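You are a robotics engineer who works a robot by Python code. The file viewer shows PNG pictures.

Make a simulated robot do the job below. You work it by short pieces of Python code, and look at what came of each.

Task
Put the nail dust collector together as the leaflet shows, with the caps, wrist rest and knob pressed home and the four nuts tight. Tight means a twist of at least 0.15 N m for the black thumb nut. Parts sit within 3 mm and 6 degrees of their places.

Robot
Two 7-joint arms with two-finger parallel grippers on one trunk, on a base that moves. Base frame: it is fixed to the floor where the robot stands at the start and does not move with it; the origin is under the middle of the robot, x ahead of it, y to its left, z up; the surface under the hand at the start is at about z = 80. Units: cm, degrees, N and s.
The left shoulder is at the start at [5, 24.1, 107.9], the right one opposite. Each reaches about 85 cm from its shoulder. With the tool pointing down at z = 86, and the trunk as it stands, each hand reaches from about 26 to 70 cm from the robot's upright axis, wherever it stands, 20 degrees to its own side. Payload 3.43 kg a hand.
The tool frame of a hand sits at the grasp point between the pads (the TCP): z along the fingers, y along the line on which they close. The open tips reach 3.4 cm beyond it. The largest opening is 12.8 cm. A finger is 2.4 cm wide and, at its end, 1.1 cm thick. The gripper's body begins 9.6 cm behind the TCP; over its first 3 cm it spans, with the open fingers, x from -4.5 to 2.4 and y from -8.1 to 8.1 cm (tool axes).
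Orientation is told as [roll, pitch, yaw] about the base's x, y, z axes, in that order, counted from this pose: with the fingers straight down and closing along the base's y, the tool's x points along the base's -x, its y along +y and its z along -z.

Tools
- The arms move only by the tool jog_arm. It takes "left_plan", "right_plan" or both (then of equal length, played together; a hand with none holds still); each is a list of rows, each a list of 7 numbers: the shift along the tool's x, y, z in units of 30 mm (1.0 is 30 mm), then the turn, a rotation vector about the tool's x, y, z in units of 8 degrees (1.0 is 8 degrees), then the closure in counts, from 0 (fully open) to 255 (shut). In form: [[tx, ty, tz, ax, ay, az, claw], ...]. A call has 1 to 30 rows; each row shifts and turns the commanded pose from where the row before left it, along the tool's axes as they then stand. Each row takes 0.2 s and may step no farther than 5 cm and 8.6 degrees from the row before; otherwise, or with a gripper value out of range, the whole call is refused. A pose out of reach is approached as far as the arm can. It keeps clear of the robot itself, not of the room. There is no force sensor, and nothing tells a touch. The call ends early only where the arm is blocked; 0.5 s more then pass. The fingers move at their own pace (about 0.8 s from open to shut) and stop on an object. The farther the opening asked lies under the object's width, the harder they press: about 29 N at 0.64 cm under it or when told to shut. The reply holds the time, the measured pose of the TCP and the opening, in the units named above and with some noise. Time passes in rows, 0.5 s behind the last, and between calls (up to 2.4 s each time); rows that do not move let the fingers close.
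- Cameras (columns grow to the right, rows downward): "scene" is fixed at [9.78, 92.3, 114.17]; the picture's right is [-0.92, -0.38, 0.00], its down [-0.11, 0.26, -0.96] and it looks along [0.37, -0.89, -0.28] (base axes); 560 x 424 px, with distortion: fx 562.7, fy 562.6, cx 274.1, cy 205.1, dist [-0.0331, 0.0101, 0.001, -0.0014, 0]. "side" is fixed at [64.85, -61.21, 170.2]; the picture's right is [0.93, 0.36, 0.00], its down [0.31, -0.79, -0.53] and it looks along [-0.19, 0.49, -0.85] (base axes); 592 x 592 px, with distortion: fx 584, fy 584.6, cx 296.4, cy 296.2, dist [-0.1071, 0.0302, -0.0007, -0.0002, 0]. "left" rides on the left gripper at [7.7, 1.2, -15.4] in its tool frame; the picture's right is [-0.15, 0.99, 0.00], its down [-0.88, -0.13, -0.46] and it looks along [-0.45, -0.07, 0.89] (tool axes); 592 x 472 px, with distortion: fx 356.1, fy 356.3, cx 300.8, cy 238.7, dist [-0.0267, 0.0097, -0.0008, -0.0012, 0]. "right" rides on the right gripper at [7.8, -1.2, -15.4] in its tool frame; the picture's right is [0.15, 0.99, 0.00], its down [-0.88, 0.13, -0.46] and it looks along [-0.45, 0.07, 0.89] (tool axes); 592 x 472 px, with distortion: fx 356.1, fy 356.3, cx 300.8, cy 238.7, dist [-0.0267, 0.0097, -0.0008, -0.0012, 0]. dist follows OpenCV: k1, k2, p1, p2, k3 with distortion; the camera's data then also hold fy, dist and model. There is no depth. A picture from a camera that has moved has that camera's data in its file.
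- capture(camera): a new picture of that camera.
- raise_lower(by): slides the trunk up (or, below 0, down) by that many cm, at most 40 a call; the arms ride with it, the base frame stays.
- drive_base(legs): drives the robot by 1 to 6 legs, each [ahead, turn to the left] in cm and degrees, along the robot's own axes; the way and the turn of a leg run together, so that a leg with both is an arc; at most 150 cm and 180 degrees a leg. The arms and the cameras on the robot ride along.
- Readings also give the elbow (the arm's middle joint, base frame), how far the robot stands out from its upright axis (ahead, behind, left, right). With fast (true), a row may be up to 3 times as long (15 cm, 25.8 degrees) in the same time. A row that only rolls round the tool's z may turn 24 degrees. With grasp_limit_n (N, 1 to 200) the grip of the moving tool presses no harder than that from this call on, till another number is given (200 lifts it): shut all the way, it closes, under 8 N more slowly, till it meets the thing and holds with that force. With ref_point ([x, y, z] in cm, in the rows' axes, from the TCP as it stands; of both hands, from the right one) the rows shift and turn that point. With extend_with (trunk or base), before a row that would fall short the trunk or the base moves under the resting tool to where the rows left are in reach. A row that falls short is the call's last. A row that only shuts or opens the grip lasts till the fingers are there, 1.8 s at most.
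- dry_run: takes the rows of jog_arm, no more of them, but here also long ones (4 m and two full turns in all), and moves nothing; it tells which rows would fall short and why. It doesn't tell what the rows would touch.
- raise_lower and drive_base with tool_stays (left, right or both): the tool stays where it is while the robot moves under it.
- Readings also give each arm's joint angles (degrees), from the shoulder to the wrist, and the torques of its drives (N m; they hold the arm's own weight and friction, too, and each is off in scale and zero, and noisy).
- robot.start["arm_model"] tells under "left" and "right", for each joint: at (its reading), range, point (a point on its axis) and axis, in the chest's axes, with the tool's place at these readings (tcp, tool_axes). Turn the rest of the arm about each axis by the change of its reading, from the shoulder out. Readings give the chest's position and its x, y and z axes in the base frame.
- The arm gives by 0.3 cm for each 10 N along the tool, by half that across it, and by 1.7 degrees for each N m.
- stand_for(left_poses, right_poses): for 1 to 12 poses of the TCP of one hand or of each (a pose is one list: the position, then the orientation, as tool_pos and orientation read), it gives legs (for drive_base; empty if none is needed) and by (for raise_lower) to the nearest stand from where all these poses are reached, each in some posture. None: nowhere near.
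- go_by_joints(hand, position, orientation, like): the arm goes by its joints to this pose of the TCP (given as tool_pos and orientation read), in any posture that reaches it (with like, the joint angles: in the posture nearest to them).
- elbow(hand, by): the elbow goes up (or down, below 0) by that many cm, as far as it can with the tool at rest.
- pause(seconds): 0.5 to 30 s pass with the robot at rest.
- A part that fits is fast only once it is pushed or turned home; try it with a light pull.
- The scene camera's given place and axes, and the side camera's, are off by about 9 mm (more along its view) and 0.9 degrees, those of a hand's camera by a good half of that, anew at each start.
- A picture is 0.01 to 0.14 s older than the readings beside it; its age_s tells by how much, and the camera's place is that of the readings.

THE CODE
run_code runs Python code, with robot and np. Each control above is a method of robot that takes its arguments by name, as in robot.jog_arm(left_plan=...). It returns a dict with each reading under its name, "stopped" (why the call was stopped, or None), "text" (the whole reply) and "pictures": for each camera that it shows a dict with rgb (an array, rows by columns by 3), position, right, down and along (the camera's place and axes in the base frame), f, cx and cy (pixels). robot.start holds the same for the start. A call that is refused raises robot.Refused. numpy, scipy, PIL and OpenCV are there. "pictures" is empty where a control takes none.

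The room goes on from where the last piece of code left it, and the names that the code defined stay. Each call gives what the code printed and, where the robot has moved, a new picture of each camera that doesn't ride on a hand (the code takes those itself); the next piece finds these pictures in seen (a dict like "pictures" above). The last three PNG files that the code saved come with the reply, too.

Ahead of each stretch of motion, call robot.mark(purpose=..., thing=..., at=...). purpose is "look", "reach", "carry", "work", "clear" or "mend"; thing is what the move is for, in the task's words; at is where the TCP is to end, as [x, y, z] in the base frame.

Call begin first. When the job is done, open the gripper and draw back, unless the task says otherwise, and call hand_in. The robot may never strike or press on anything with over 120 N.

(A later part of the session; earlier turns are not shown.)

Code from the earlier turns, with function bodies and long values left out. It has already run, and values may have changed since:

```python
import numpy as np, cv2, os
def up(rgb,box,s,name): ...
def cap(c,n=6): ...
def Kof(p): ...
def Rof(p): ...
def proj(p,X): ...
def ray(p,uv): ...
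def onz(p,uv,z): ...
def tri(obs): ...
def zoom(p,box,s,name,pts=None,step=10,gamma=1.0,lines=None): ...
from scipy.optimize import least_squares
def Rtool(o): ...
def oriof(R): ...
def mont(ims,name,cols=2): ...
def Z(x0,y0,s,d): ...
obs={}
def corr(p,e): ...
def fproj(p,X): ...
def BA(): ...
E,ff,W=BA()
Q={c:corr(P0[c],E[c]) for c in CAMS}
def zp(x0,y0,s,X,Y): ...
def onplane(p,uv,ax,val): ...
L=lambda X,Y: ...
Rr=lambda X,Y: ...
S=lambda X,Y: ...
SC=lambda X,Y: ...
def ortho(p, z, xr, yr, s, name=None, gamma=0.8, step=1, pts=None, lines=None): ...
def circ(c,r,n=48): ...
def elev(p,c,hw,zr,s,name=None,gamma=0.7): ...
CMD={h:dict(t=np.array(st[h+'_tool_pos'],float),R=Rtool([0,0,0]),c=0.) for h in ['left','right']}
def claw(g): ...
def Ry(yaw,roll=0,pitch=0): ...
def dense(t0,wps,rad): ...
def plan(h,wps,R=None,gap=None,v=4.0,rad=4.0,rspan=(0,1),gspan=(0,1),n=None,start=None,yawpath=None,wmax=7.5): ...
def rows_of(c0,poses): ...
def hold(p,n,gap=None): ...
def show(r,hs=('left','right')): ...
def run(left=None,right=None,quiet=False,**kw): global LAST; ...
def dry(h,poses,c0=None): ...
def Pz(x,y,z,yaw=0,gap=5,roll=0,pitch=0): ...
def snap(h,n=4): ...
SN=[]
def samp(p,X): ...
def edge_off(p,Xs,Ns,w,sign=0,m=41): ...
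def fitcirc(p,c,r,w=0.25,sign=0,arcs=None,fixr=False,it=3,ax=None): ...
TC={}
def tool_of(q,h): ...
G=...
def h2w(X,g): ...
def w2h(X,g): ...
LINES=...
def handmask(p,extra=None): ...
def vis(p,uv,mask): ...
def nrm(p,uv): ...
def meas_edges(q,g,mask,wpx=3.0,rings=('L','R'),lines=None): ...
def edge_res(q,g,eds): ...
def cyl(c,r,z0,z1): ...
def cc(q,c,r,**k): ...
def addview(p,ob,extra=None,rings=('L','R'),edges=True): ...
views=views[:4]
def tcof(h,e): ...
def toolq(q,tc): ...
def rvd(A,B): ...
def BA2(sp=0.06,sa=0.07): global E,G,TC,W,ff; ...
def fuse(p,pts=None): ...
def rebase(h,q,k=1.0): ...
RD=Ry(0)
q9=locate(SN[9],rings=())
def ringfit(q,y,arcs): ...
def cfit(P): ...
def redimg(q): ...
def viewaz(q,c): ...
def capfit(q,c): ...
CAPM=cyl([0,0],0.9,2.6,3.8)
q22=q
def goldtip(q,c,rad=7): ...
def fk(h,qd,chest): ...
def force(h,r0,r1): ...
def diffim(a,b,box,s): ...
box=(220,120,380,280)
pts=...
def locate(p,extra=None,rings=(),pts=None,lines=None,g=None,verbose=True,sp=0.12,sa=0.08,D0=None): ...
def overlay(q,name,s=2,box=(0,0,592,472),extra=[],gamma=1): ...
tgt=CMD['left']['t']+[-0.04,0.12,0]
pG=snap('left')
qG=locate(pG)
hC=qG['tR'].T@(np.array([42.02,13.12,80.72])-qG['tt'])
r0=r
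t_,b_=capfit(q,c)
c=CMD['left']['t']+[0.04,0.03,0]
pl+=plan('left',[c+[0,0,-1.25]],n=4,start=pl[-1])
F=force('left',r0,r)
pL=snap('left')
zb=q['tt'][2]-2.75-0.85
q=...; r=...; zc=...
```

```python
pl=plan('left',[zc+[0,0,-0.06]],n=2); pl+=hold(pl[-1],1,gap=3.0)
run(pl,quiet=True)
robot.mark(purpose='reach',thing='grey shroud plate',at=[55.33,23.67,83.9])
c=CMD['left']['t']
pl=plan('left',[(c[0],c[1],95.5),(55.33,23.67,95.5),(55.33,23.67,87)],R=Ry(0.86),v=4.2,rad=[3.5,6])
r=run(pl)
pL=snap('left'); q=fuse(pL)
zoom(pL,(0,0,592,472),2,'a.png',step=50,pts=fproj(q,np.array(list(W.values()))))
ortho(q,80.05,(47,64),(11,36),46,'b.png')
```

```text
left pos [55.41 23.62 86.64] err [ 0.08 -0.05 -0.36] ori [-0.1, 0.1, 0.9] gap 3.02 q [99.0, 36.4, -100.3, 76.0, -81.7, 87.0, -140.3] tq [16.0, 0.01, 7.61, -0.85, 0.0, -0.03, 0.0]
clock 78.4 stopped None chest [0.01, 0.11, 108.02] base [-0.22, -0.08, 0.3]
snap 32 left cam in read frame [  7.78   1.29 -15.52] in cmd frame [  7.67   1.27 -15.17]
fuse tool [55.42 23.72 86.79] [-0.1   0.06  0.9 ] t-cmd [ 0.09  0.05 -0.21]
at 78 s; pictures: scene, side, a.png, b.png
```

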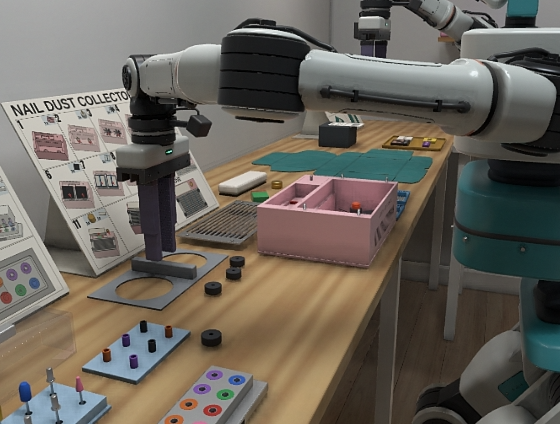

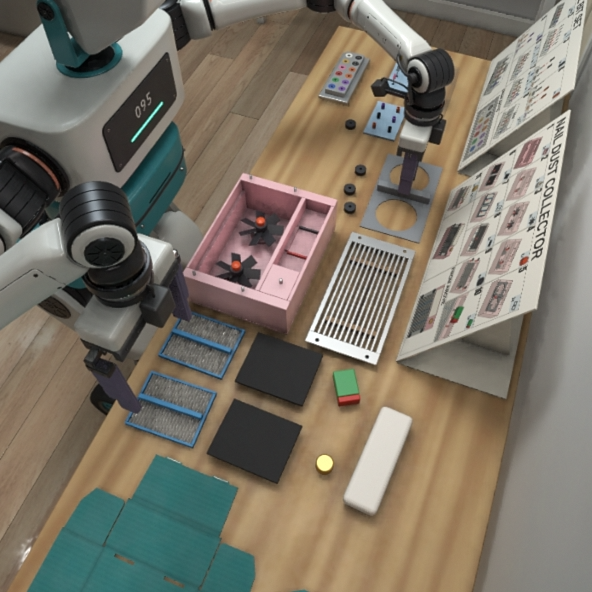

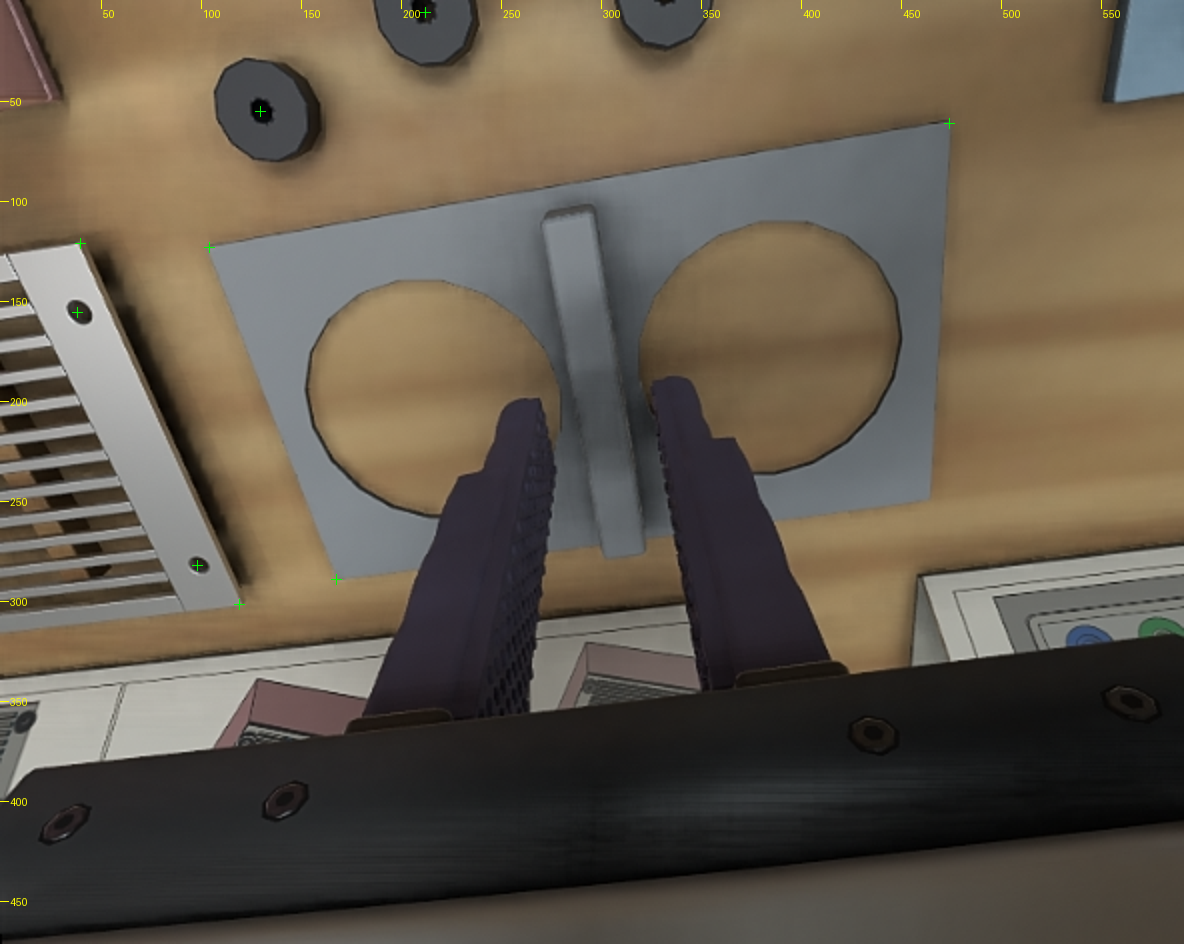

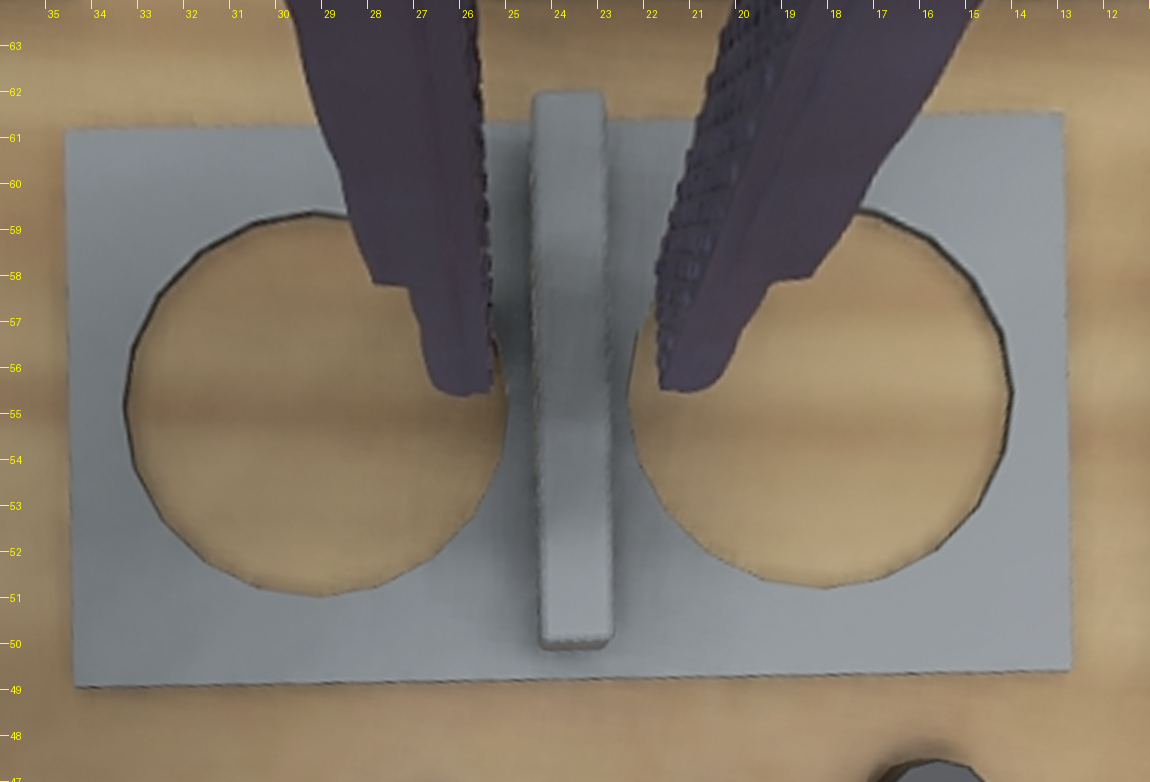

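```python
def rect(c,yaw,a,b,z,n=1):
    ca,sa=np.cos(np.radians(yaw)),np.sin(np.radians(yaw)); u=np.array([ca,sa,0]);v=np.array([-sa,ca,0]); c=np.array([c[0],c[1],z])
    K=[c+u*a/2*i+v*b/2*j for i,j in((-1,-1),(1,-1),(1,1),(-1,1),(-1,-1))]
    return np.concatenate([np.linspace(K[i],K[i+1],n+1) for i in range(4)])
def fitrect(q,c,yaw,a,b,z,w=0.35,sign=0,mask=None,sides=(0,1,2,3),fix=False,margin=0.4,verbose=True):
    """sides: 0 near(-u) 1 far(+u) 2 right(-v) 3 left(+v)"""
    x=np.array([c[0],c[1],yaw,a,b],float); mask=handmask(q) if mask is None else mask; x00=x.copy()
    for it in range(3):
        ca,sa=np.cos(np.radians(x[2])),np.sin(np.radians(x[2])); u=np.array([ca,sa,0]);v=np.array([-sa,ca,0]); c0=np.array([x[0],x[1],z]); PT=[];SD=[]
        for s in sides:
            N,T,d,Ln=[(-u,v,x[3],x[4]),(u,v,x[3],x[4]),(-v,u,x[4],x[3]),(v,u,x[4],x[3])][s]
            t=np.arange(-Ln/2+margin,Ln/2-margin,0.25); X=c0+N*d/2+T*t[:,None]; X=X[vis(q,fproj(q,X),mask)]
            if len(X)<3: continue
            o,st_=edge_off(q,X,np.tile(N,(len(X),1)),w if it==0 else min(w,0.2),sign); ok=st_>3
            PT.append((X+N*o[:,None])[ok]); SD+=[s]*ok.sum()
        PT=np.concatenate(PT); SD=np.array(SD)
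        def res(x):
            ca,sa=np.cos(np.radians(x[2])),np.sin(np.radians(x[2])); dx=PT[:,0]-x[0];dy=PT[:,1]-x[1]; U=ca*dx+sa*dy;V=-sa*dx+ca*dy
            return np.r_[np.choose(SD,[-U-x[3]/2,U-x[3]/2,-V-x[4]/2,V-x[4]/2]),(x[3:]-x00[3:])*(30 if fix else 0.02),(x[:3]-x00[:3])*0.002]
        x=least_squares(res,x,loss='cauchy',f_scale=0.03).x
    if verbose: print('rect c %.2f %.2f yaw %.2f size %.2f %.2f'%tuple(x),'med',np.median(np.abs(res(x))).round(3),'n',np.bincount(SD,minlength=4))
    return x
q32=q
xs=fitrect(q,(55.33,23.67),0.86,12.1,21.7,80.03)
fitrect(Q['left'],(55.33,23.67),0.86,12.1,21.7,80.03); fitrect(views[1]['q'],(55.33,23.67),0.86,12.1,21.7,80.03)
print('rib near top corner',tri([(q,zp(0,0,2,544,221)),(views[1]['q'],zp(270,0,4,481,738)),(views[0]['q'],zp(170,160,5,129,526))]))
for z in(81.6,81.9): fitrect(q,(55.33,23.67),0.86,11,1.5,z,mask=np.zeros((472,592),bool),margin=0.3)
print(q['tt'])
```

```text
rect c 55.33 23.64 yaw 0.97 size 12.13 21.72 med 0.007 n [84 24 46 46]
rect c 55.37 23.63 yaw 1.01 size 12.13 21.72 med 0.014 n [84 73 46 31]
rect c 55.38 23.66 yaw 0.95 size 12.14 21.73 med 0.012 n [67 58 46 12]
rib near top corner (array([49.9 , 22.91, 81.94]), [array([-0.5, -0.3]), array([0.5, 0.9]), array([0.6, 0.4])])
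rect c 55.42 23.65 yaw 1.24 size 11.05 1.43 med 0.021 n [ 4  4 42 42]
rect c 55.31 23.67 yaw 1.29 size 10.89 1.41 med 0.022 n [ 4  4 42 42]
[55.42 23.72 86.79]
at 78 s; pictures: none, as the robot has not moved
```

```python
tgt=CMD['left']['t']+[-0.09,-0.08,0]; tgt[2]=84.08
pl=plan('left',[tgt],v=1.6,R=Ry(0.93)); pl+=hold(pl[-1],1,gap=0)
r=run(pl)
pG=snap('left'); qG=fuse(pG)
xs=fitrect(qG,(55.33,23.67),0.96,12.13,21.72,80.03)
hS=qG['tR'].T@(np.r_[xs[:2],80.03]-qG['tt']); dyaw=xs[2]-oriof(qG['tR'])[2]; print(hS,dyaw)
robot.mark(purpose='carry',thing='grey shroud plate',at=[32.61,-2.5,89.6])
e=np.array([32.61,-2.495,0])-Ry(-dyaw)@hS
pl=plan('left',[(tgt[0],tgt[1],96.5),(e[0],e[1]-0.05,96.5),(e[0],e[1]-0.05,93.1)],R=Ry(-dyaw),v=3.4,rad=[3,2.5])
r=run(pl); r0=r
pL=snap('left')
SHM=np.array([[x,y,z] for x in(-6.15,6.15) for y in(-10.95,10.95) for z in(hS[2],hS[2]+0.2)])+[hS[0],hS[1],0]
q=locate(pL,extra=SHM)
c=q['tt']+q['tR']@hS; print(c)
xs=fitrect(q,c,0,12.13,21.72,c[2],w=0.15)
overlay(q,'a.png',extra=[rect(xs[:2],xs[2],xs[3],xs[4],c[2],10)])
zoom(pL,(0,0,592,472),2,'b.png',step=50)
```

```text
left pos [55.22 23.57 83.89] err [-0.02 -0.02 -0.19] ori [-0.1, 0.1, 0.9] gap 1.43 q [96.1, 36.6, -101.0, 76.8, -83.4, 84.0, -139.7] tq [16.85, -1.05, 7.69, -0.31, 0.02, 0.11, 0.03]
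clock 80.1 stopped None chest [0.01, 0.11, 108.02] base [-0.22, -0.08, 0.3]
snap 33 left cam in read frame [  7.68   1.07 -15.25] in cmd frame [  7.67   1.09 -15.07]
fuse tool [55.31 23.56 83.89] [-0.05 -0.03  0.93] t-cmd [ 0.07 -0.03 -0.19]
rect c 55.43 23.55 yaw 1.01 size 12.16 21.76 med 0.008 n [84 31 46 46]
[-0.13 -0.    3.86] 0.07274813365546517
left pos [32.33 -2.56 93.07] err [-0.15 -0.02 -0.03] ori [0.2, 0.3, 0.0] gap 1.43 q [110.3, 9.8, -92.6, 107.5, -70.3, 85.0, -83.7] tq [12.45, 1.99, 7.29, -1.54, 0.1, 0.09, 0.0]
clock 84.3 stopped None chest [0.01, 0.11, 108.05] base [-0.22, -0.08, 0.3]
snap 34 left cam in read frame [  7.73   1.21 -15.3 ] in cmd frame [  7.81   1.13 -15.31]
locate n 167 med 0.15 D [ 0.05  0.03  0.07 -0.14 -0.01 -0.02] tool [32.47 -2.44 93.05] [0.14 0.27 0.01] t-cmd [-0.02  0.1  -0.05] t-read [ 0.14  0.12 -0.02]
[32.58 -2.44 89.19]
rect c 32.56 -2.42 yaw -0.01 size 12.19 21.82 med 0.008 n [85 30 46 46]
at 84 s; pictures: scene, side, a.png, b.png
```

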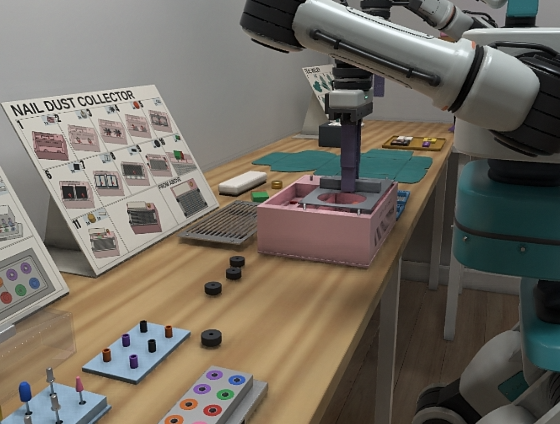

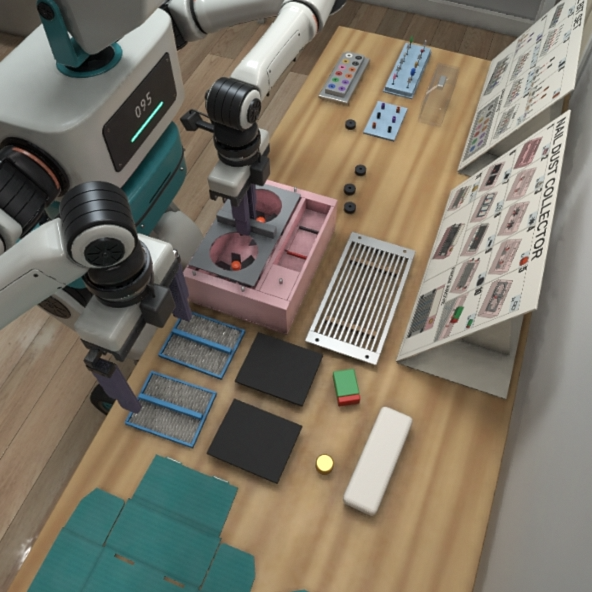

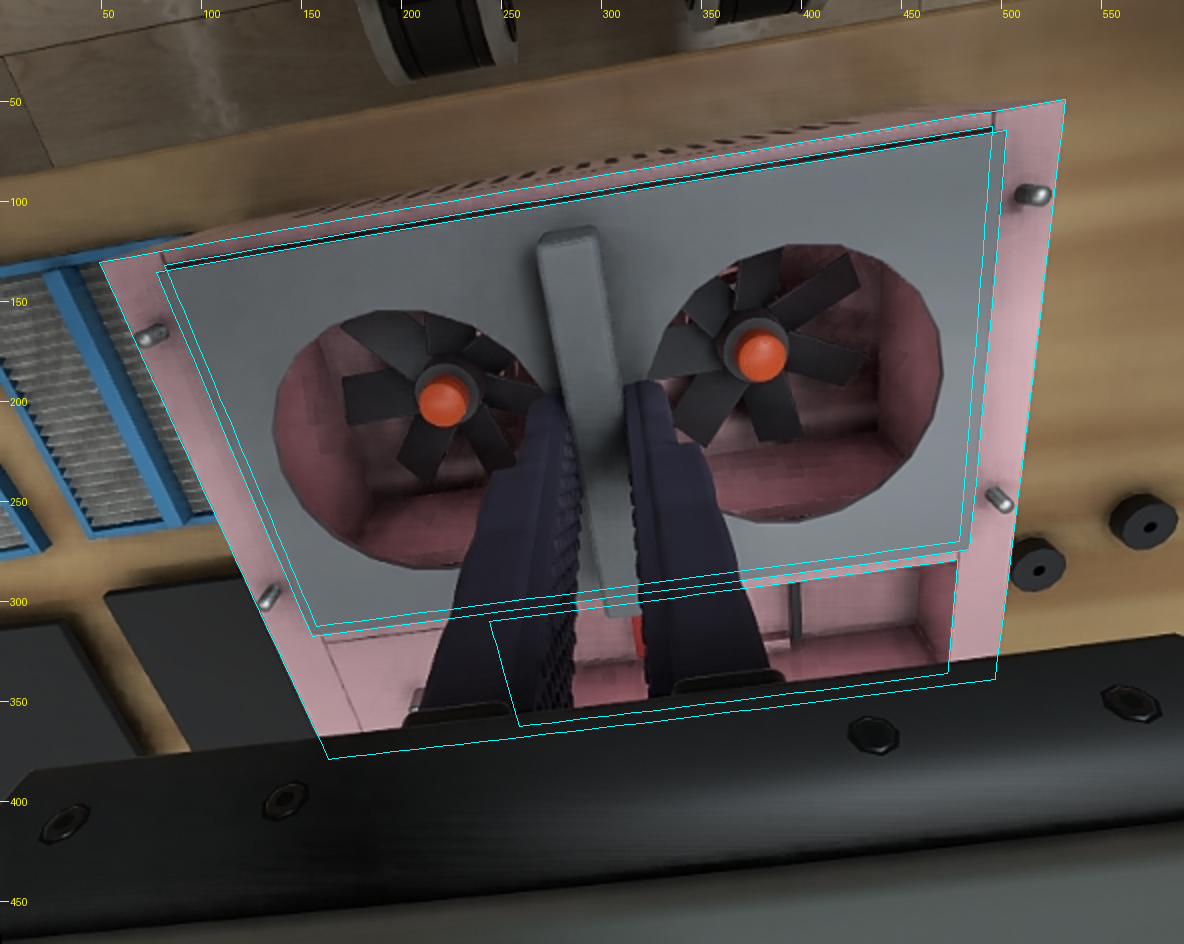

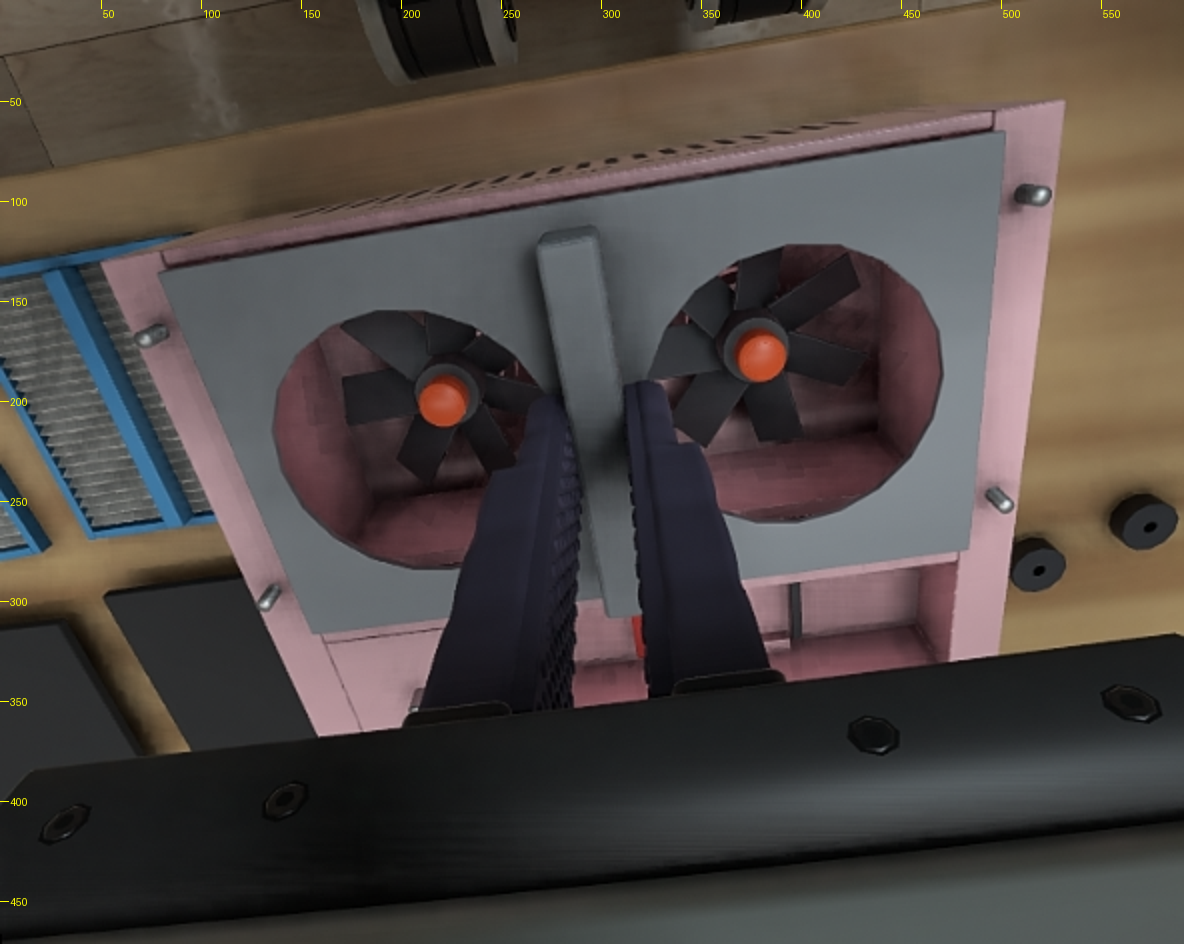

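```python
c=CMD['left']['t']+[0.06,-0.07,0]
pl=plan('left',[c+[0,0,-0.3]],n=2); pl+=plan('left',[c+[0,0,-1.1]],n=3,start=pl[-1])
r=run(pl); F=force('left',r0,r); print('F',F)
pL=snap('left'); q=locate(pL,extra=SHM)
cs=q['tt']+q['tR']@hS; print(cs)
if F[2]<4 and q['tt'][2]-CMD['left']['t'][2]<0.15:
    r=run(plan('left',[c+[0,0,-3.7]],n=6)); F=force('left',r0,r); print('F',F)
    pL=snap('left'); q=locate(pL)
    cs=q['tt']+q['tR']@hS; print(cs)
zoom(pL,(0,0,592,472),2,'b.png',step=50)
```

```text
left pos [32.58 -2.56 91.85] err [ 0.04  0.05 -0.15] ori [0.1, 0.4, -0.1] gap 1.43 q [109.2, 9.6, -93.6, 107.5, -71.6, 84.1, -83.8] tq [13.39, 2.11, 7.46, -2.01, -0.48, 0.06, 0.08]
clock 85.5 stopped None chest [-0.01, 0.11, 108.05] base [-0.22, -0.08, 0.3]
F [-2.27  0.42 -0.72]
snap 35 left cam in read frame [  7.71   1.08 -15.3 ] in cmd frame [  7.57   1.11 -15.21]
locate n 272 med 0.18 D [ 0.03 -0.02 -0.09 -0.14 -0.01  0.  ] tool [32.62 -2.54 91.97] [ 0.17  0.36 -0.07] t-cmd [ 0.08  0.07 -0.03] t-read [0.04 0.02 0.12]
[32.72 -2.53 88.11]
left pos [32.7  -2.43 89.67] err [0.16 0.18 0.27] ori [0.0, 0.1, 0.0] gap 1.43 q [107.8, 9.3, -96.5, 108.7, -74.1, 81.2, -82.8] tq [11.47, 0.98, 5.33, -0.68, -0.15, -0.24, -0.01]
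clock 87.0 stopped None chest [-0.03, 0.12, 108.07] base [-0.22, -0.08, 0.3]
F [-0.65  1.41  7.13]
snap 36 left cam in read frame [  7.9    1.06 -15.34] in cmd frame [  7.72   1.23 -15.62]
locate n 290 med 0.18 D [-0.04 -0.04  0.07 -0.07 -0.03 -0.04] tool [32.6  -2.52 89.67] [0.03 0.05 0.01] t-cmd [0.05 0.09 0.27] t-read [-0.1  -0.09 -0.  ]
[32.72 -2.53 85.81]
at 87 s; pictures: scene, side, b.png
```

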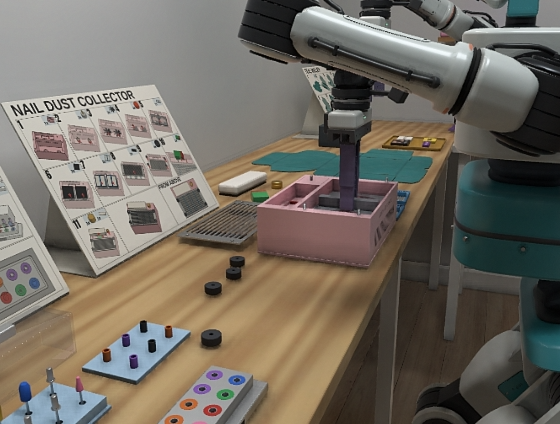

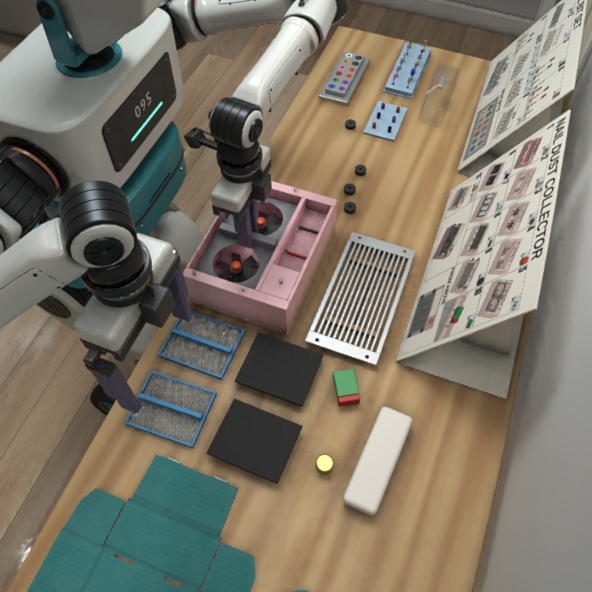

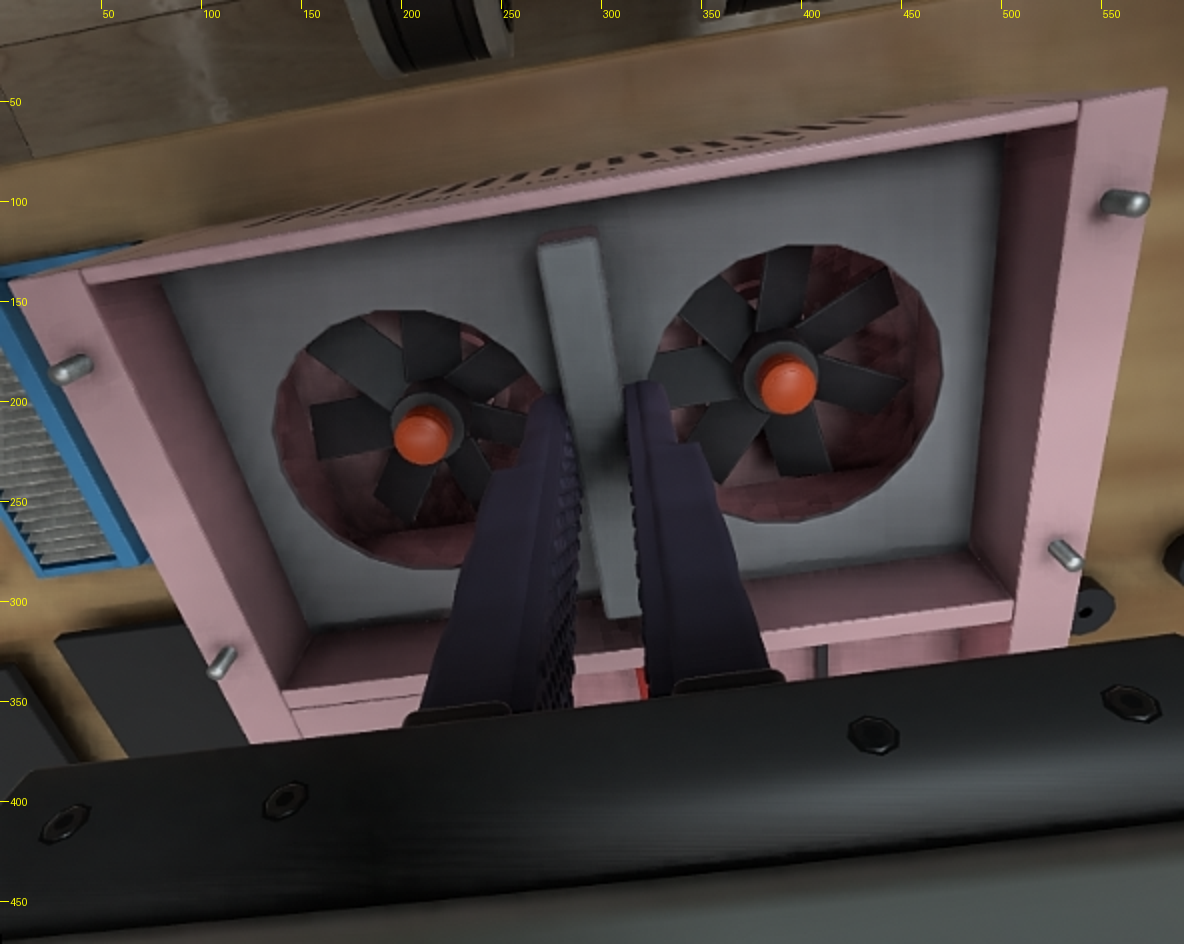

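```python
Rct,c_=TC['left']; qt=dict(SN[20]); qt['position']=c_; qt['right'],qt['down'],qt['along']=Rct
for uv in[(654,381),(693,380),(712,437),(736,437),(775,520),(800,590),(833,660)]:
    X=onplane(qt,zp(0,0,2,*uv),0,1.2); print(uv,X-[0,3.11/2,0])
def PZ(x,y,z,yaw=0,gap=5,roll=0): return dict(t=np.array([x,y,z],float),R=Ry(yaw,roll),c=claw(gap))
print('pads',dry('right',[PZ(46.9,-22.1,87),PZ(46.9,-22.1,84.3),PZ(46.9,-22.1,95),PZ(33,3.35,95,roll=4),PZ(33,3.35,91.6,roll=4),PZ(33,3.35,96),PZ(47.6,-35,95),PZ(47.6,-35,84.3),PZ(32.6,-8.3,95,roll=-4),PZ(32.6,-8.3,91.6,roll=-4),PZ(32,-22,95),PZ(32,-22,84),PZ(32.6,-34.7,84)]))
seq=[PZ(32.6,-2.5,97),PZ(45,26,97,yaw=80),PZ(45,26,92,yaw=160),PZ(45,26.7,88,yaw=240),PZ(45,26.7,83.5,yaw=240),PZ(45,26.7,95,yaw=240),PZ(28.1,-14.4,95,yaw=240)]+[PZ(28.1,-14.4,92.4,yaw=y) for y in(240,160,80,0,-80)]
print('nut nr',dry('left',seq))
rr=robot.dry_run(left_plan=rows_of(CMD['left'],seq[:7]));print(rr.keys())
```

```text
(654, 381) [1.2  0.06 3.19]
(693, 380) [1.2  1.07 2.82]
(712, 437) [ 1.2   1.05 -0.91]
(736, 437) [ 1.2   1.55 -1.09]
(775, 520) [ 1.2   1.62 -4.63]
(800, 590) [ 1.2   1.55 -6.64]
(833, 660) [ 1.2   1.6  -8.15]
pads right hand would fall short: row 4, 5, 6, 7, 9, 10 (row 4: the arm would meet the other arm; short by 12.0 cm and 1.0 degrees; another posture of the arm reaches the last pose; with extend_with the robot looks for a place from which the rows are in reach)
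nut nr every row is in reach
dict_keys(['stopped', 'text', 'every row is in reach', 'pictures'])
at 87 s; pictures: scene, side
```

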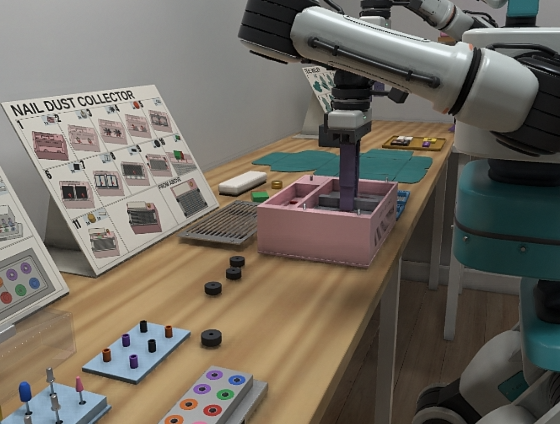

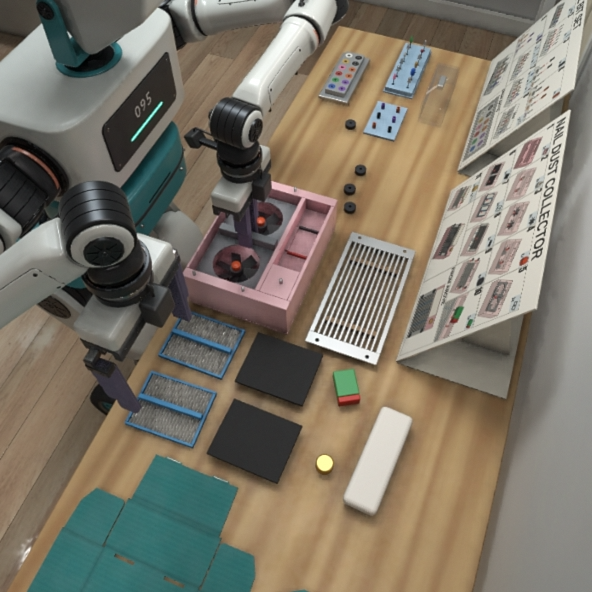

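```python
robot.mark(purpose='clear',thing='grey shroud plate',at=[45.1,26.7,90])
pl=plan('left',[CMD['left']['t']+[0,0,0.15]],n=1,gap=3.0)
run(pl,quiet=True)
c=CMD['left']['t']
def yawto(h,psi,start=None):
    """turn about the tool's z from the present yaw (unwrapped) to psi"""
    return psi-YAW[h]
YAW={'left':oriof(CMD['left']['R'])[2],'right':0.}
robot.mark(purpose='reach',thing='first black pad',at=[46.9,-22.14,84.3])
pl=plan('left',[(c[0],c[1],96.5),(45.1,26.7,96.5),(45.1,26.7,90)],yawpath=240-YAW['left'],rspan=(0.12,1),n=20,rad=[3.5,5],gap=3.8)
pr=plan('right',[(46.9,-22.14,98),(46.9,-22.14,86.6)],gap=10.8,n=20,rad=6)
print(np.abs(np.array(rows_of(CMD['left'],pl))).max(0))
try:
    r=run(pl,pr); YAW['left']=240
except robot.Refused as e: print('refused',e)
```

```text
[  0.94   0.94   0.67   0.     0.     2.27 195.  ]
refused row 5 steps farther than a row can; nothing moved
at 88 s; pictures: scene, side
```

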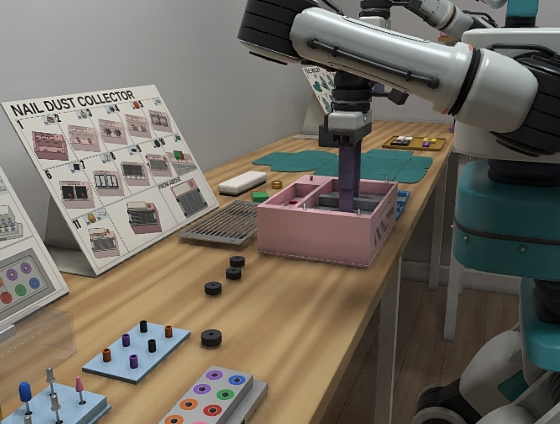

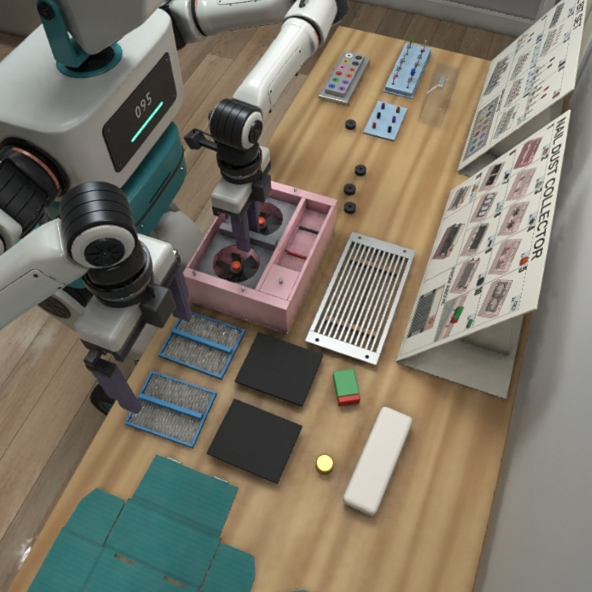

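```python
r=run(pl,pr,fast=True); YAW['left']=240
pR=snap('right'); q=locate(pR)
pL=snap('left'); qLw=fuse(pL)
overlay(q,'a.png')
zoom(pL,(0,0,592,472),2,'b.png',step=50,pts=fproj(qLw,np.array(list(W.values()))))
xp=fitrect(q,(46.51,-22.14),0,11.83,9.73,81.35)
print(r['text'])
```

```text
left pos [45.11 26.7  89.95] err [ 0.01  0.   -0.05] ori [0.0, -0.1, -120.0] gap 3.81 q [123.1, 50.1, -123.0, 104.4, -71.3, 79.1, 106.4] tq [12.65, -3.37, 7.19, -1.85, 0.04, 0.19, -0.04]
right pos [ 46.97 -22.25  86.54] err [ 0.07 -0.11 -0.06] ori [-0.2, 0.2, 0.0] gap 10.81 q [106.5, 45.1, -107.6, 100.6, -79.7, 82.5, -126.9] tq [11.79, -1.85, 6.29, -0.93, 0.03, 0.04, 0.05]
clock 92.3 stopped None chest [0.04, -0.1, 107.94] base [-0.22, -0.08, 0.3]
snap 37 right cam in read frame [  7.81  -0.97 -15.48] in cmd frame [  7.69  -1.03 -15.45]
locate n 35 med 0.1 D [-0.07 -0.08  0.07 -0.03 -0.02  0.1 ] tool [ 46.91 -22.12  86.62] [-0.19  0.17 -0.05] t-cmd [0.01 0.02 0.02] t-read [-0.06  0.13  0.08]
snap 38 left cam in read frame [  7.86   1.14 -15.32] in cmd frame [  7.89   1.15 -15.26]
fuse tool [45.14 26.72 89.99] [   0.     -0.16 -119.95] t-cmd [ 0.04  0.02 -0.01]
rect c 46.57 -22.13 yaw 0.01 size 12.05 9.92 med 0.006 n [37 37 45 44]
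clock: 92.3
left_tool_pos: [45.11, 26.7, 89.95]
left_orientation: [0.0, -0.1, -120.0]
left_finger_gap: 3.81
left_joint angles: [123.1, 50.1, -123.0, 104.4, -71.3, 79.1, 106.4]
left_joint torques: [12.65, -3.37, 7.19, -1.85, 0.04, 0.19, -0.04]
left_elbow: [23.24, 47.03, 118.5]
right_tool_pos: [46.97, -22.25, 86.54]
right_orientation: [-0.2, 0.2, 0.0]
right_finger_gap: 10.81
right_joint angles: [106.5, 45.1, -107.6, 100.6, -79.7, 82.5, -126.9]
right_joint torques: [11.79, -1.85, 6.29, -0.93, 0.03, 0.04, 0.05]
right_elbow: [27.66, -44.48, 113.85]
left joints allow a turn about the tool's z of: [280.0, -70.0]
right joints allow a turn about the tool's z of: [310.0, -40.0]
trunk travel left (down, up): [-25.0, 15.1]
robot x, y, heading: [-0.22, -0.08, 0.3]
stands out: [52.2, 28.0, 54.1, 51.7]
chest position: [0.04, -0.1, 107.94]
chest axes: [[1.0, 0.0, -0.0001], [0.0, 1.0, 0.0], [0.0001, 0.0, 1.0]]
at 92 s; pictures: scene, side, a.png, b.png
```

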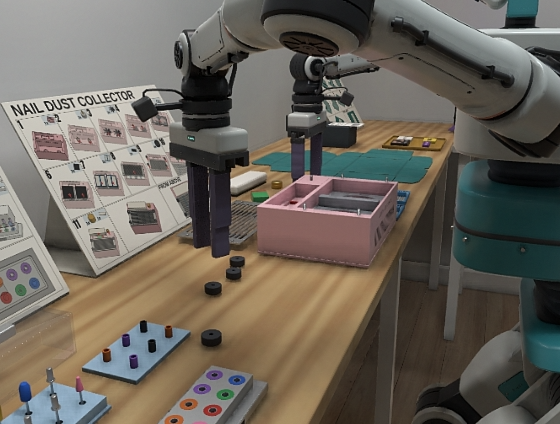

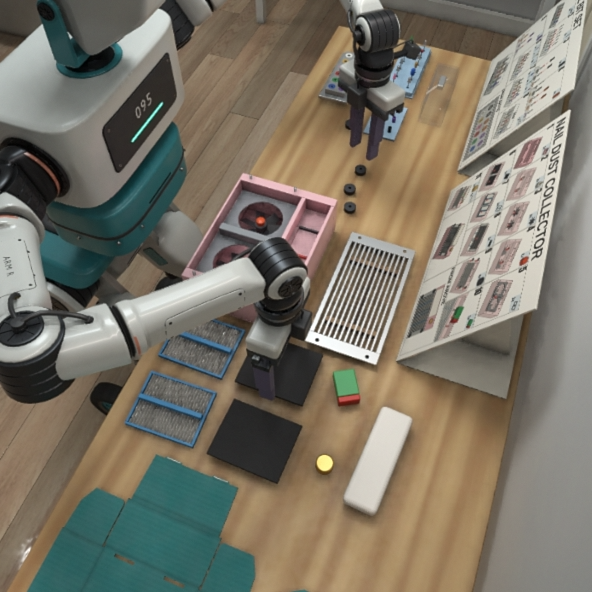

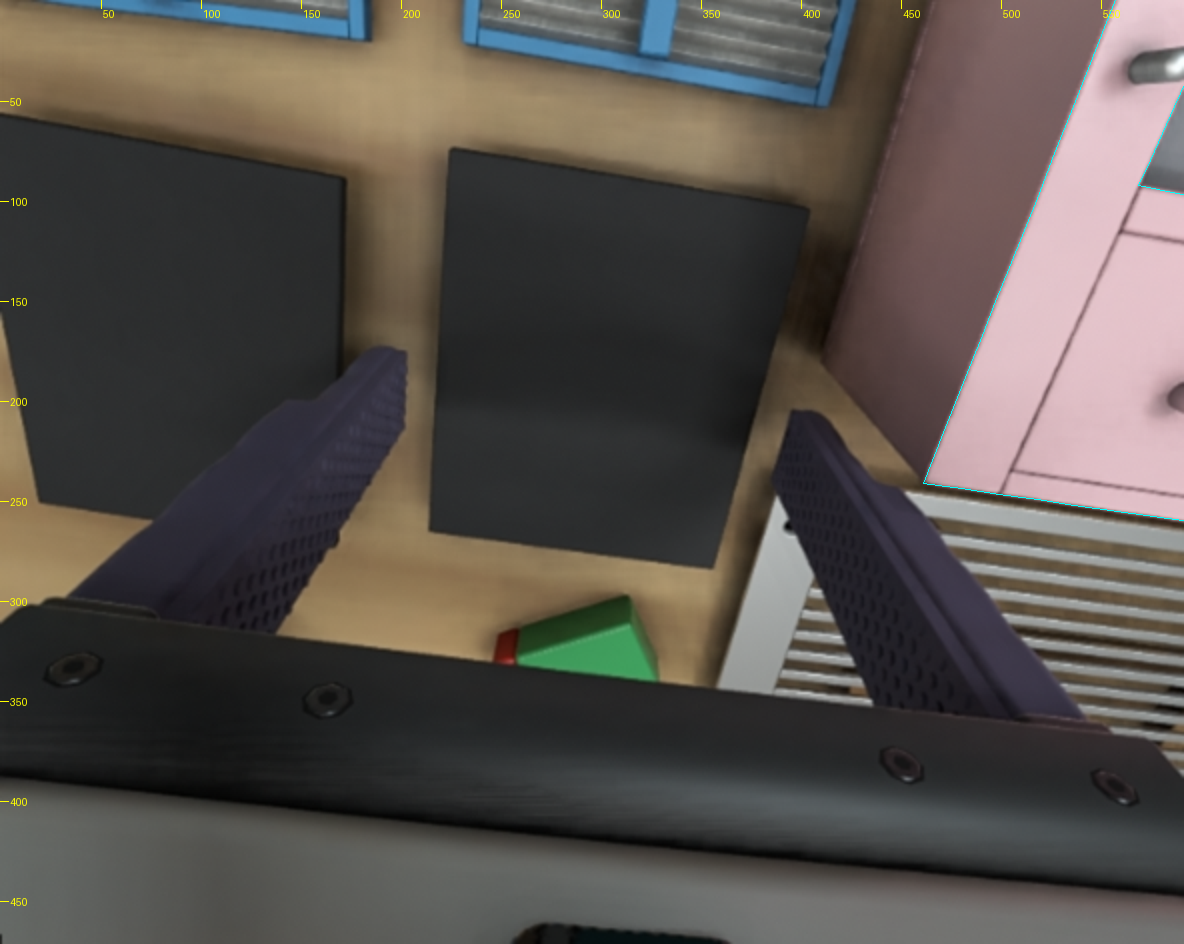

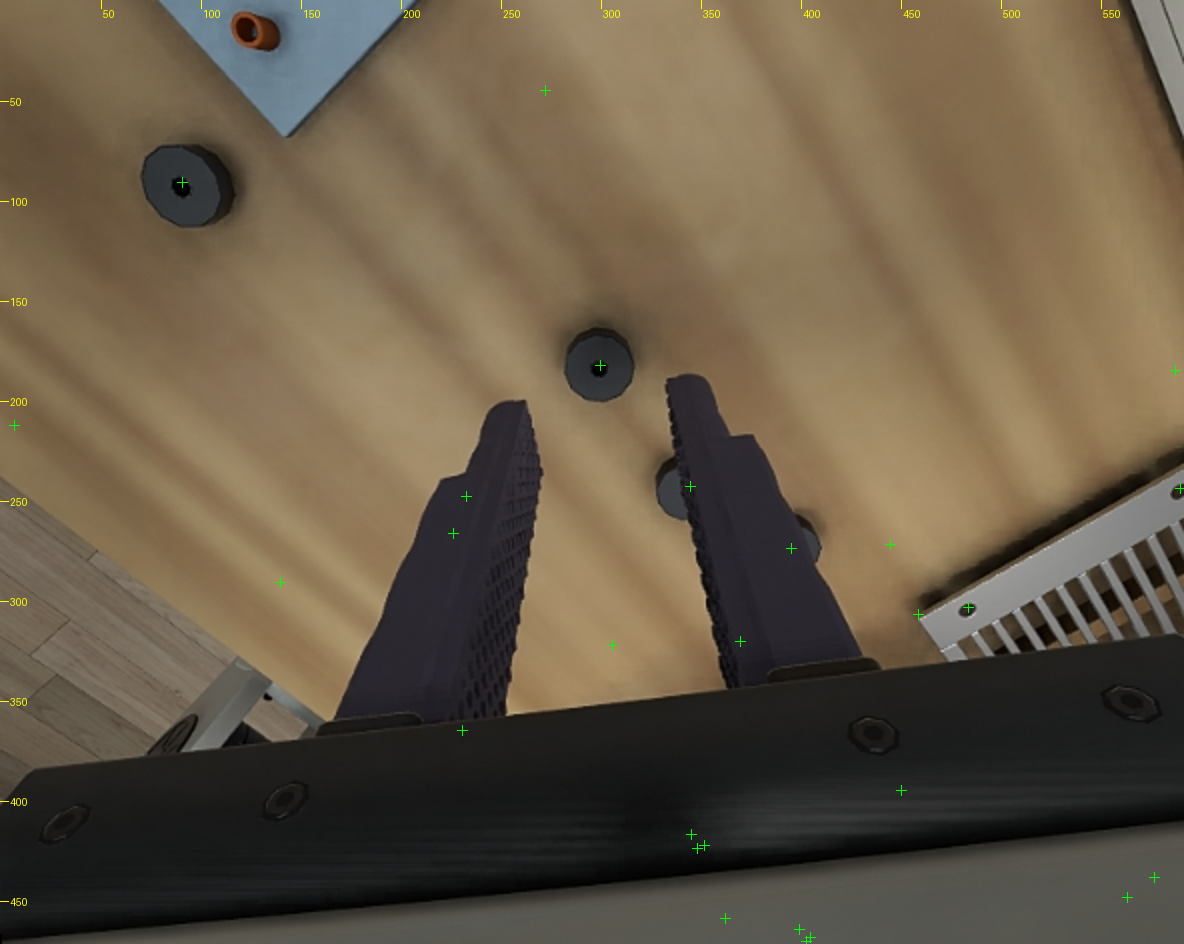

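```python
q37=q
for z in(81.2,81.35,81.5,81.65):
    print(z)
    for qq in(q37,views[2]['q'],views[7]['q'],views[3]['q']): fitrect(qq,(46.51,-22.14),0,11.95,9.85,z,w=0.4)
print('P2'); 
for qq in(views[7]['q'],views[3]['q']): fitrect(qq,(47.6,-34.85),-1.4,11.95,9.85,81.4,w=0.4)
zoom(pR,(140,70,200,200),8,'a.png',gamma=0.5)
zoom(SN[22],(0,290,140,400),8,'b.png',gamma=0.5)
```

```text
81.2
rect c 46.62 -22.12 yaw 0.01 size 12.13 9.99 med 0.006 n [37 37 46 46]
rect c 46.59 -22.17 yaw -0.02 size 12.24 9.93 med 0.01 n [37 37 46 46]
rect c 46.60 -22.09 yaw 0.05 size 12.19 10.12 med 0.01 n [38 37 46  5]
rect c 46.53 -22.17 yaw -0.15 size 12.11 10.14 med 0.015 n [38 38 46 46]
81.35
rect c 46.57 -22.13 yaw 0.01 size 12.05 9.92 med 0.006 n [37 37 45 44]
rect c 46.66 -22.16 yaw -0.04 size 11.91 9.90 med 0.009 n [37 37 45 45]
rect c 46.53 -22.14 yaw 0.06 size 12.15 10.08 med 0.01 n [38 37 46  5]
rect c 46.56 -22.24 yaw -0.15 size 12.09 10.13 med 0.014 n [38 38 46 46]
81.5
rect c 46.52 -22.14 yaw 0.01 size 11.96 9.84 med 0.006 n [37 37 45 44]
rect c 46.58 -22.14 yaw -0.05 size 11.87 9.86 med 0.01 n [37 37 45 45]
rect c 46.46 -22.20 yaw 0.07 size 12.10 10.04 med 0.009 n [37 37 46  5]
rect c 46.59 -22.14 yaw -0.11 size 12.07 9.78 med 0.013 n [36 36 46 46]
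81.65
rect c 46.47 -22.15 yaw 0.01 size 11.87 9.77 med 0.005 n [36 36 45 44]
rect c 46.51 -22.13 yaw -0.05 size 11.83 9.83 med 0.01 n [37 37 45 45]
rect c 46.39 -22.26 yaw 0.06 size 12.06 10.00 med 0.01 n [37 37 46  5]
rect c 46.62 -22.20 yaw -0.11 size 12.05 9.76 med 0.012 n [36 36 46 46]
P2
rect c 47.56 -34.94 yaw -1.53 size 12.13 9.87 med 0.01 n [37 37 46 46]
rect c 47.61 -35.08 yaw -1.61 size 12.06 10.02 med 0.009 n [37 37 46 46]
at 92 s; pictures: a.png, b.png
```

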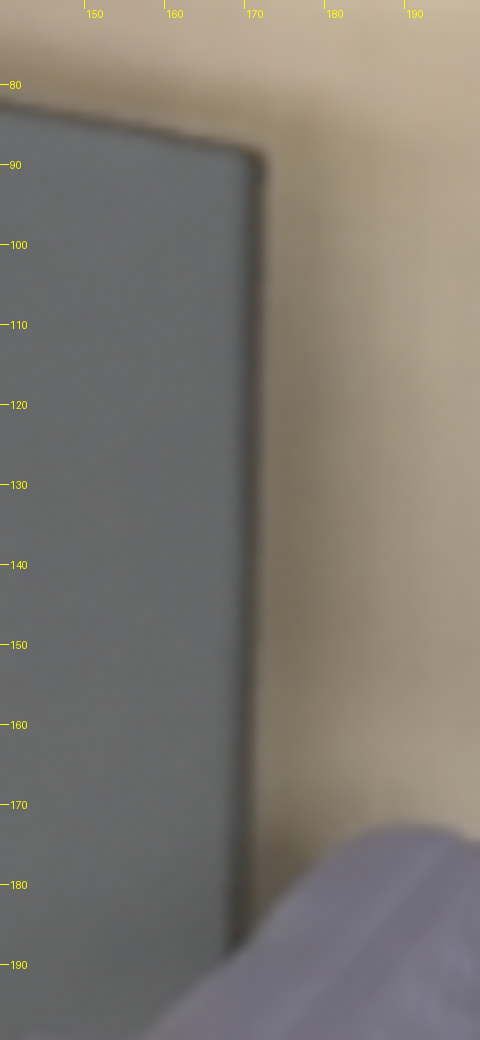

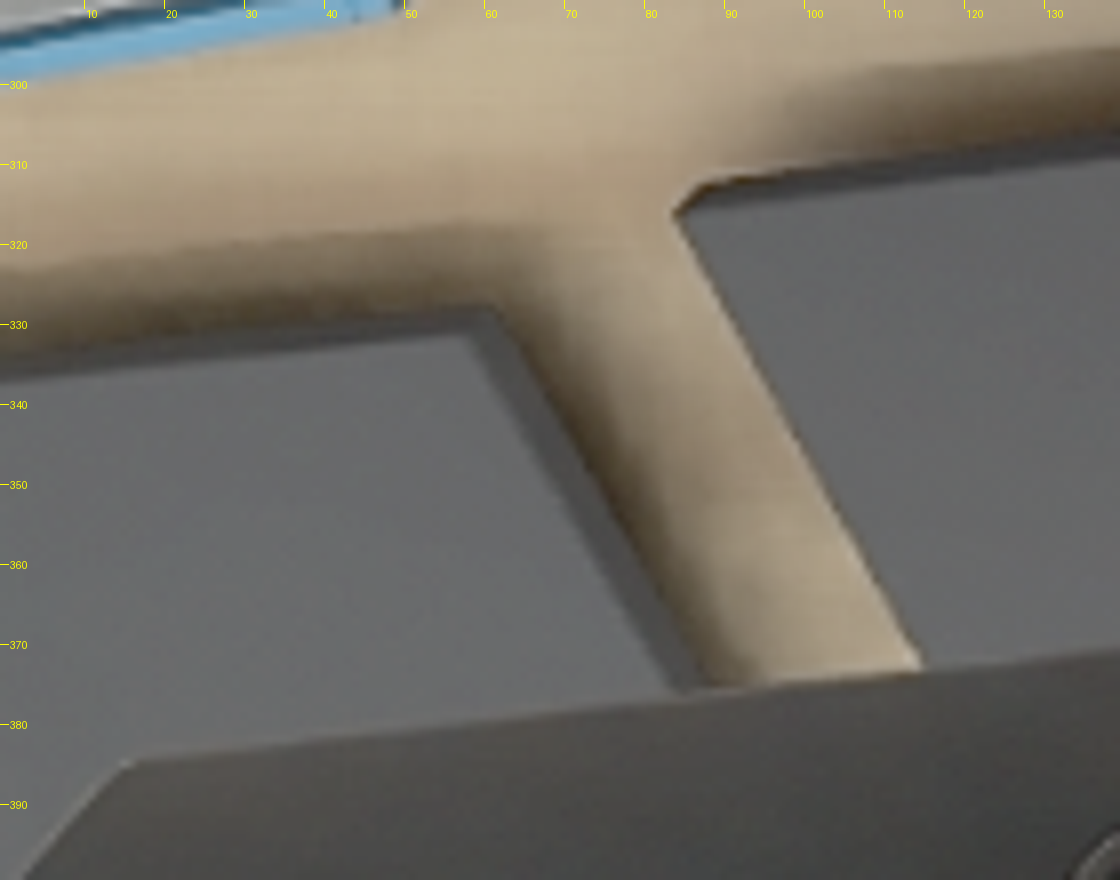

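```python
X,e=tri([(q22,zp(0,290,8,675,213)),(q37,zp(0,0,2,450,150)),(views[2]['q'],obs['right']['P1nr'])]);print(X,e)
print(onplane(q22,zp(0,290,8,703,183),0,X[0]))
X,e=tri([(q22,zp(0,290,8,467,333)),(q37,zp(140,70,8,243,152)),(views[7]['q'],views[7]['obs']['P2nl'])]);print(X,e)
print(onplane(q22,zp(0,290,8,497,305),0,X[0]),onplane(q22,zp(0,290,8,497,305),1,X[1]))
```

```text
[ 40.6  -27.02  81.48] [array([ 0.4, -0.1]), array([ 0.1, -0.8]), array([-0.2,  0.2])]
[ 40.6  -27.01  81.  ]
[ 41.75 -29.93  81.42] [array([ 0.1, -0.6]), array([-0.6, -0.6]), array([0.1, 0.6])]
[ 41.75 -29.81  81.08] [ 41.84 -29.93  80.96]
at 92 s; pictures: none, as the robot has not moved
```

```python
tgt=CMD['right']['t']+[-0.02,-0.02,0]; tgt[2]=84.3
pr=plan('right',[tgt],v=1.3); pr+=hold(pr[-1],1,gap=0)
r=run(right=pr,grasp_limit_n=12)
pG=snap('right'); qG=locate(pG)
xp=fitrect(qG,(46.53,-22.14),0,11.95,9.85,81.47)
hP=qG['tR'].T@(np.r_[xp[:2],81.47]-qG['tt']); dyaw=xp[2]-oriof(qG['tR'])[2]; print(hP,dyaw)
zoom(pG,(0,0,592,472),2,'a.png',step=50)
```

```text
right pos [ 46.8  -22.28  84.25] err [-0.08 -0.12 -0.05] ori [-0.1, -0.1, -0.1] gap 9.82 q [104.0, 45.4, -108.4, 101.1, -82.1, 80.0, -126.4] tq [11.87, -1.54, 6.26, -0.51, -0.01, -0.02, 0.07]
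clock 94.4 stopped None chest [0.03, -0.1, 107.94] base [-0.22, -0.08, 0.3]
snap 39 right cam in read frame [  7.62  -1.07 -15.5 ] in cmd frame [  7.73  -1.15 -15.44]
locate n 27 med 0.12 D [-0.02 -0.1   0.03  0.02 -0.01  0.04] tool [ 46.87 -22.2   84.37] [-0.1  -0.08 -0.1 ] t-cmd [-0.01 -0.04  0.07] t-read [0.07 0.08 0.12]
rect c 46.55 -22.20 yaw -0.08 size 12.00 9.89 med 0.005 n [37 37 29 29]
[ 0.33 -0.    2.9 ] 0.023820472533946688
at 94 s; pictures: scene, side, a.png
```

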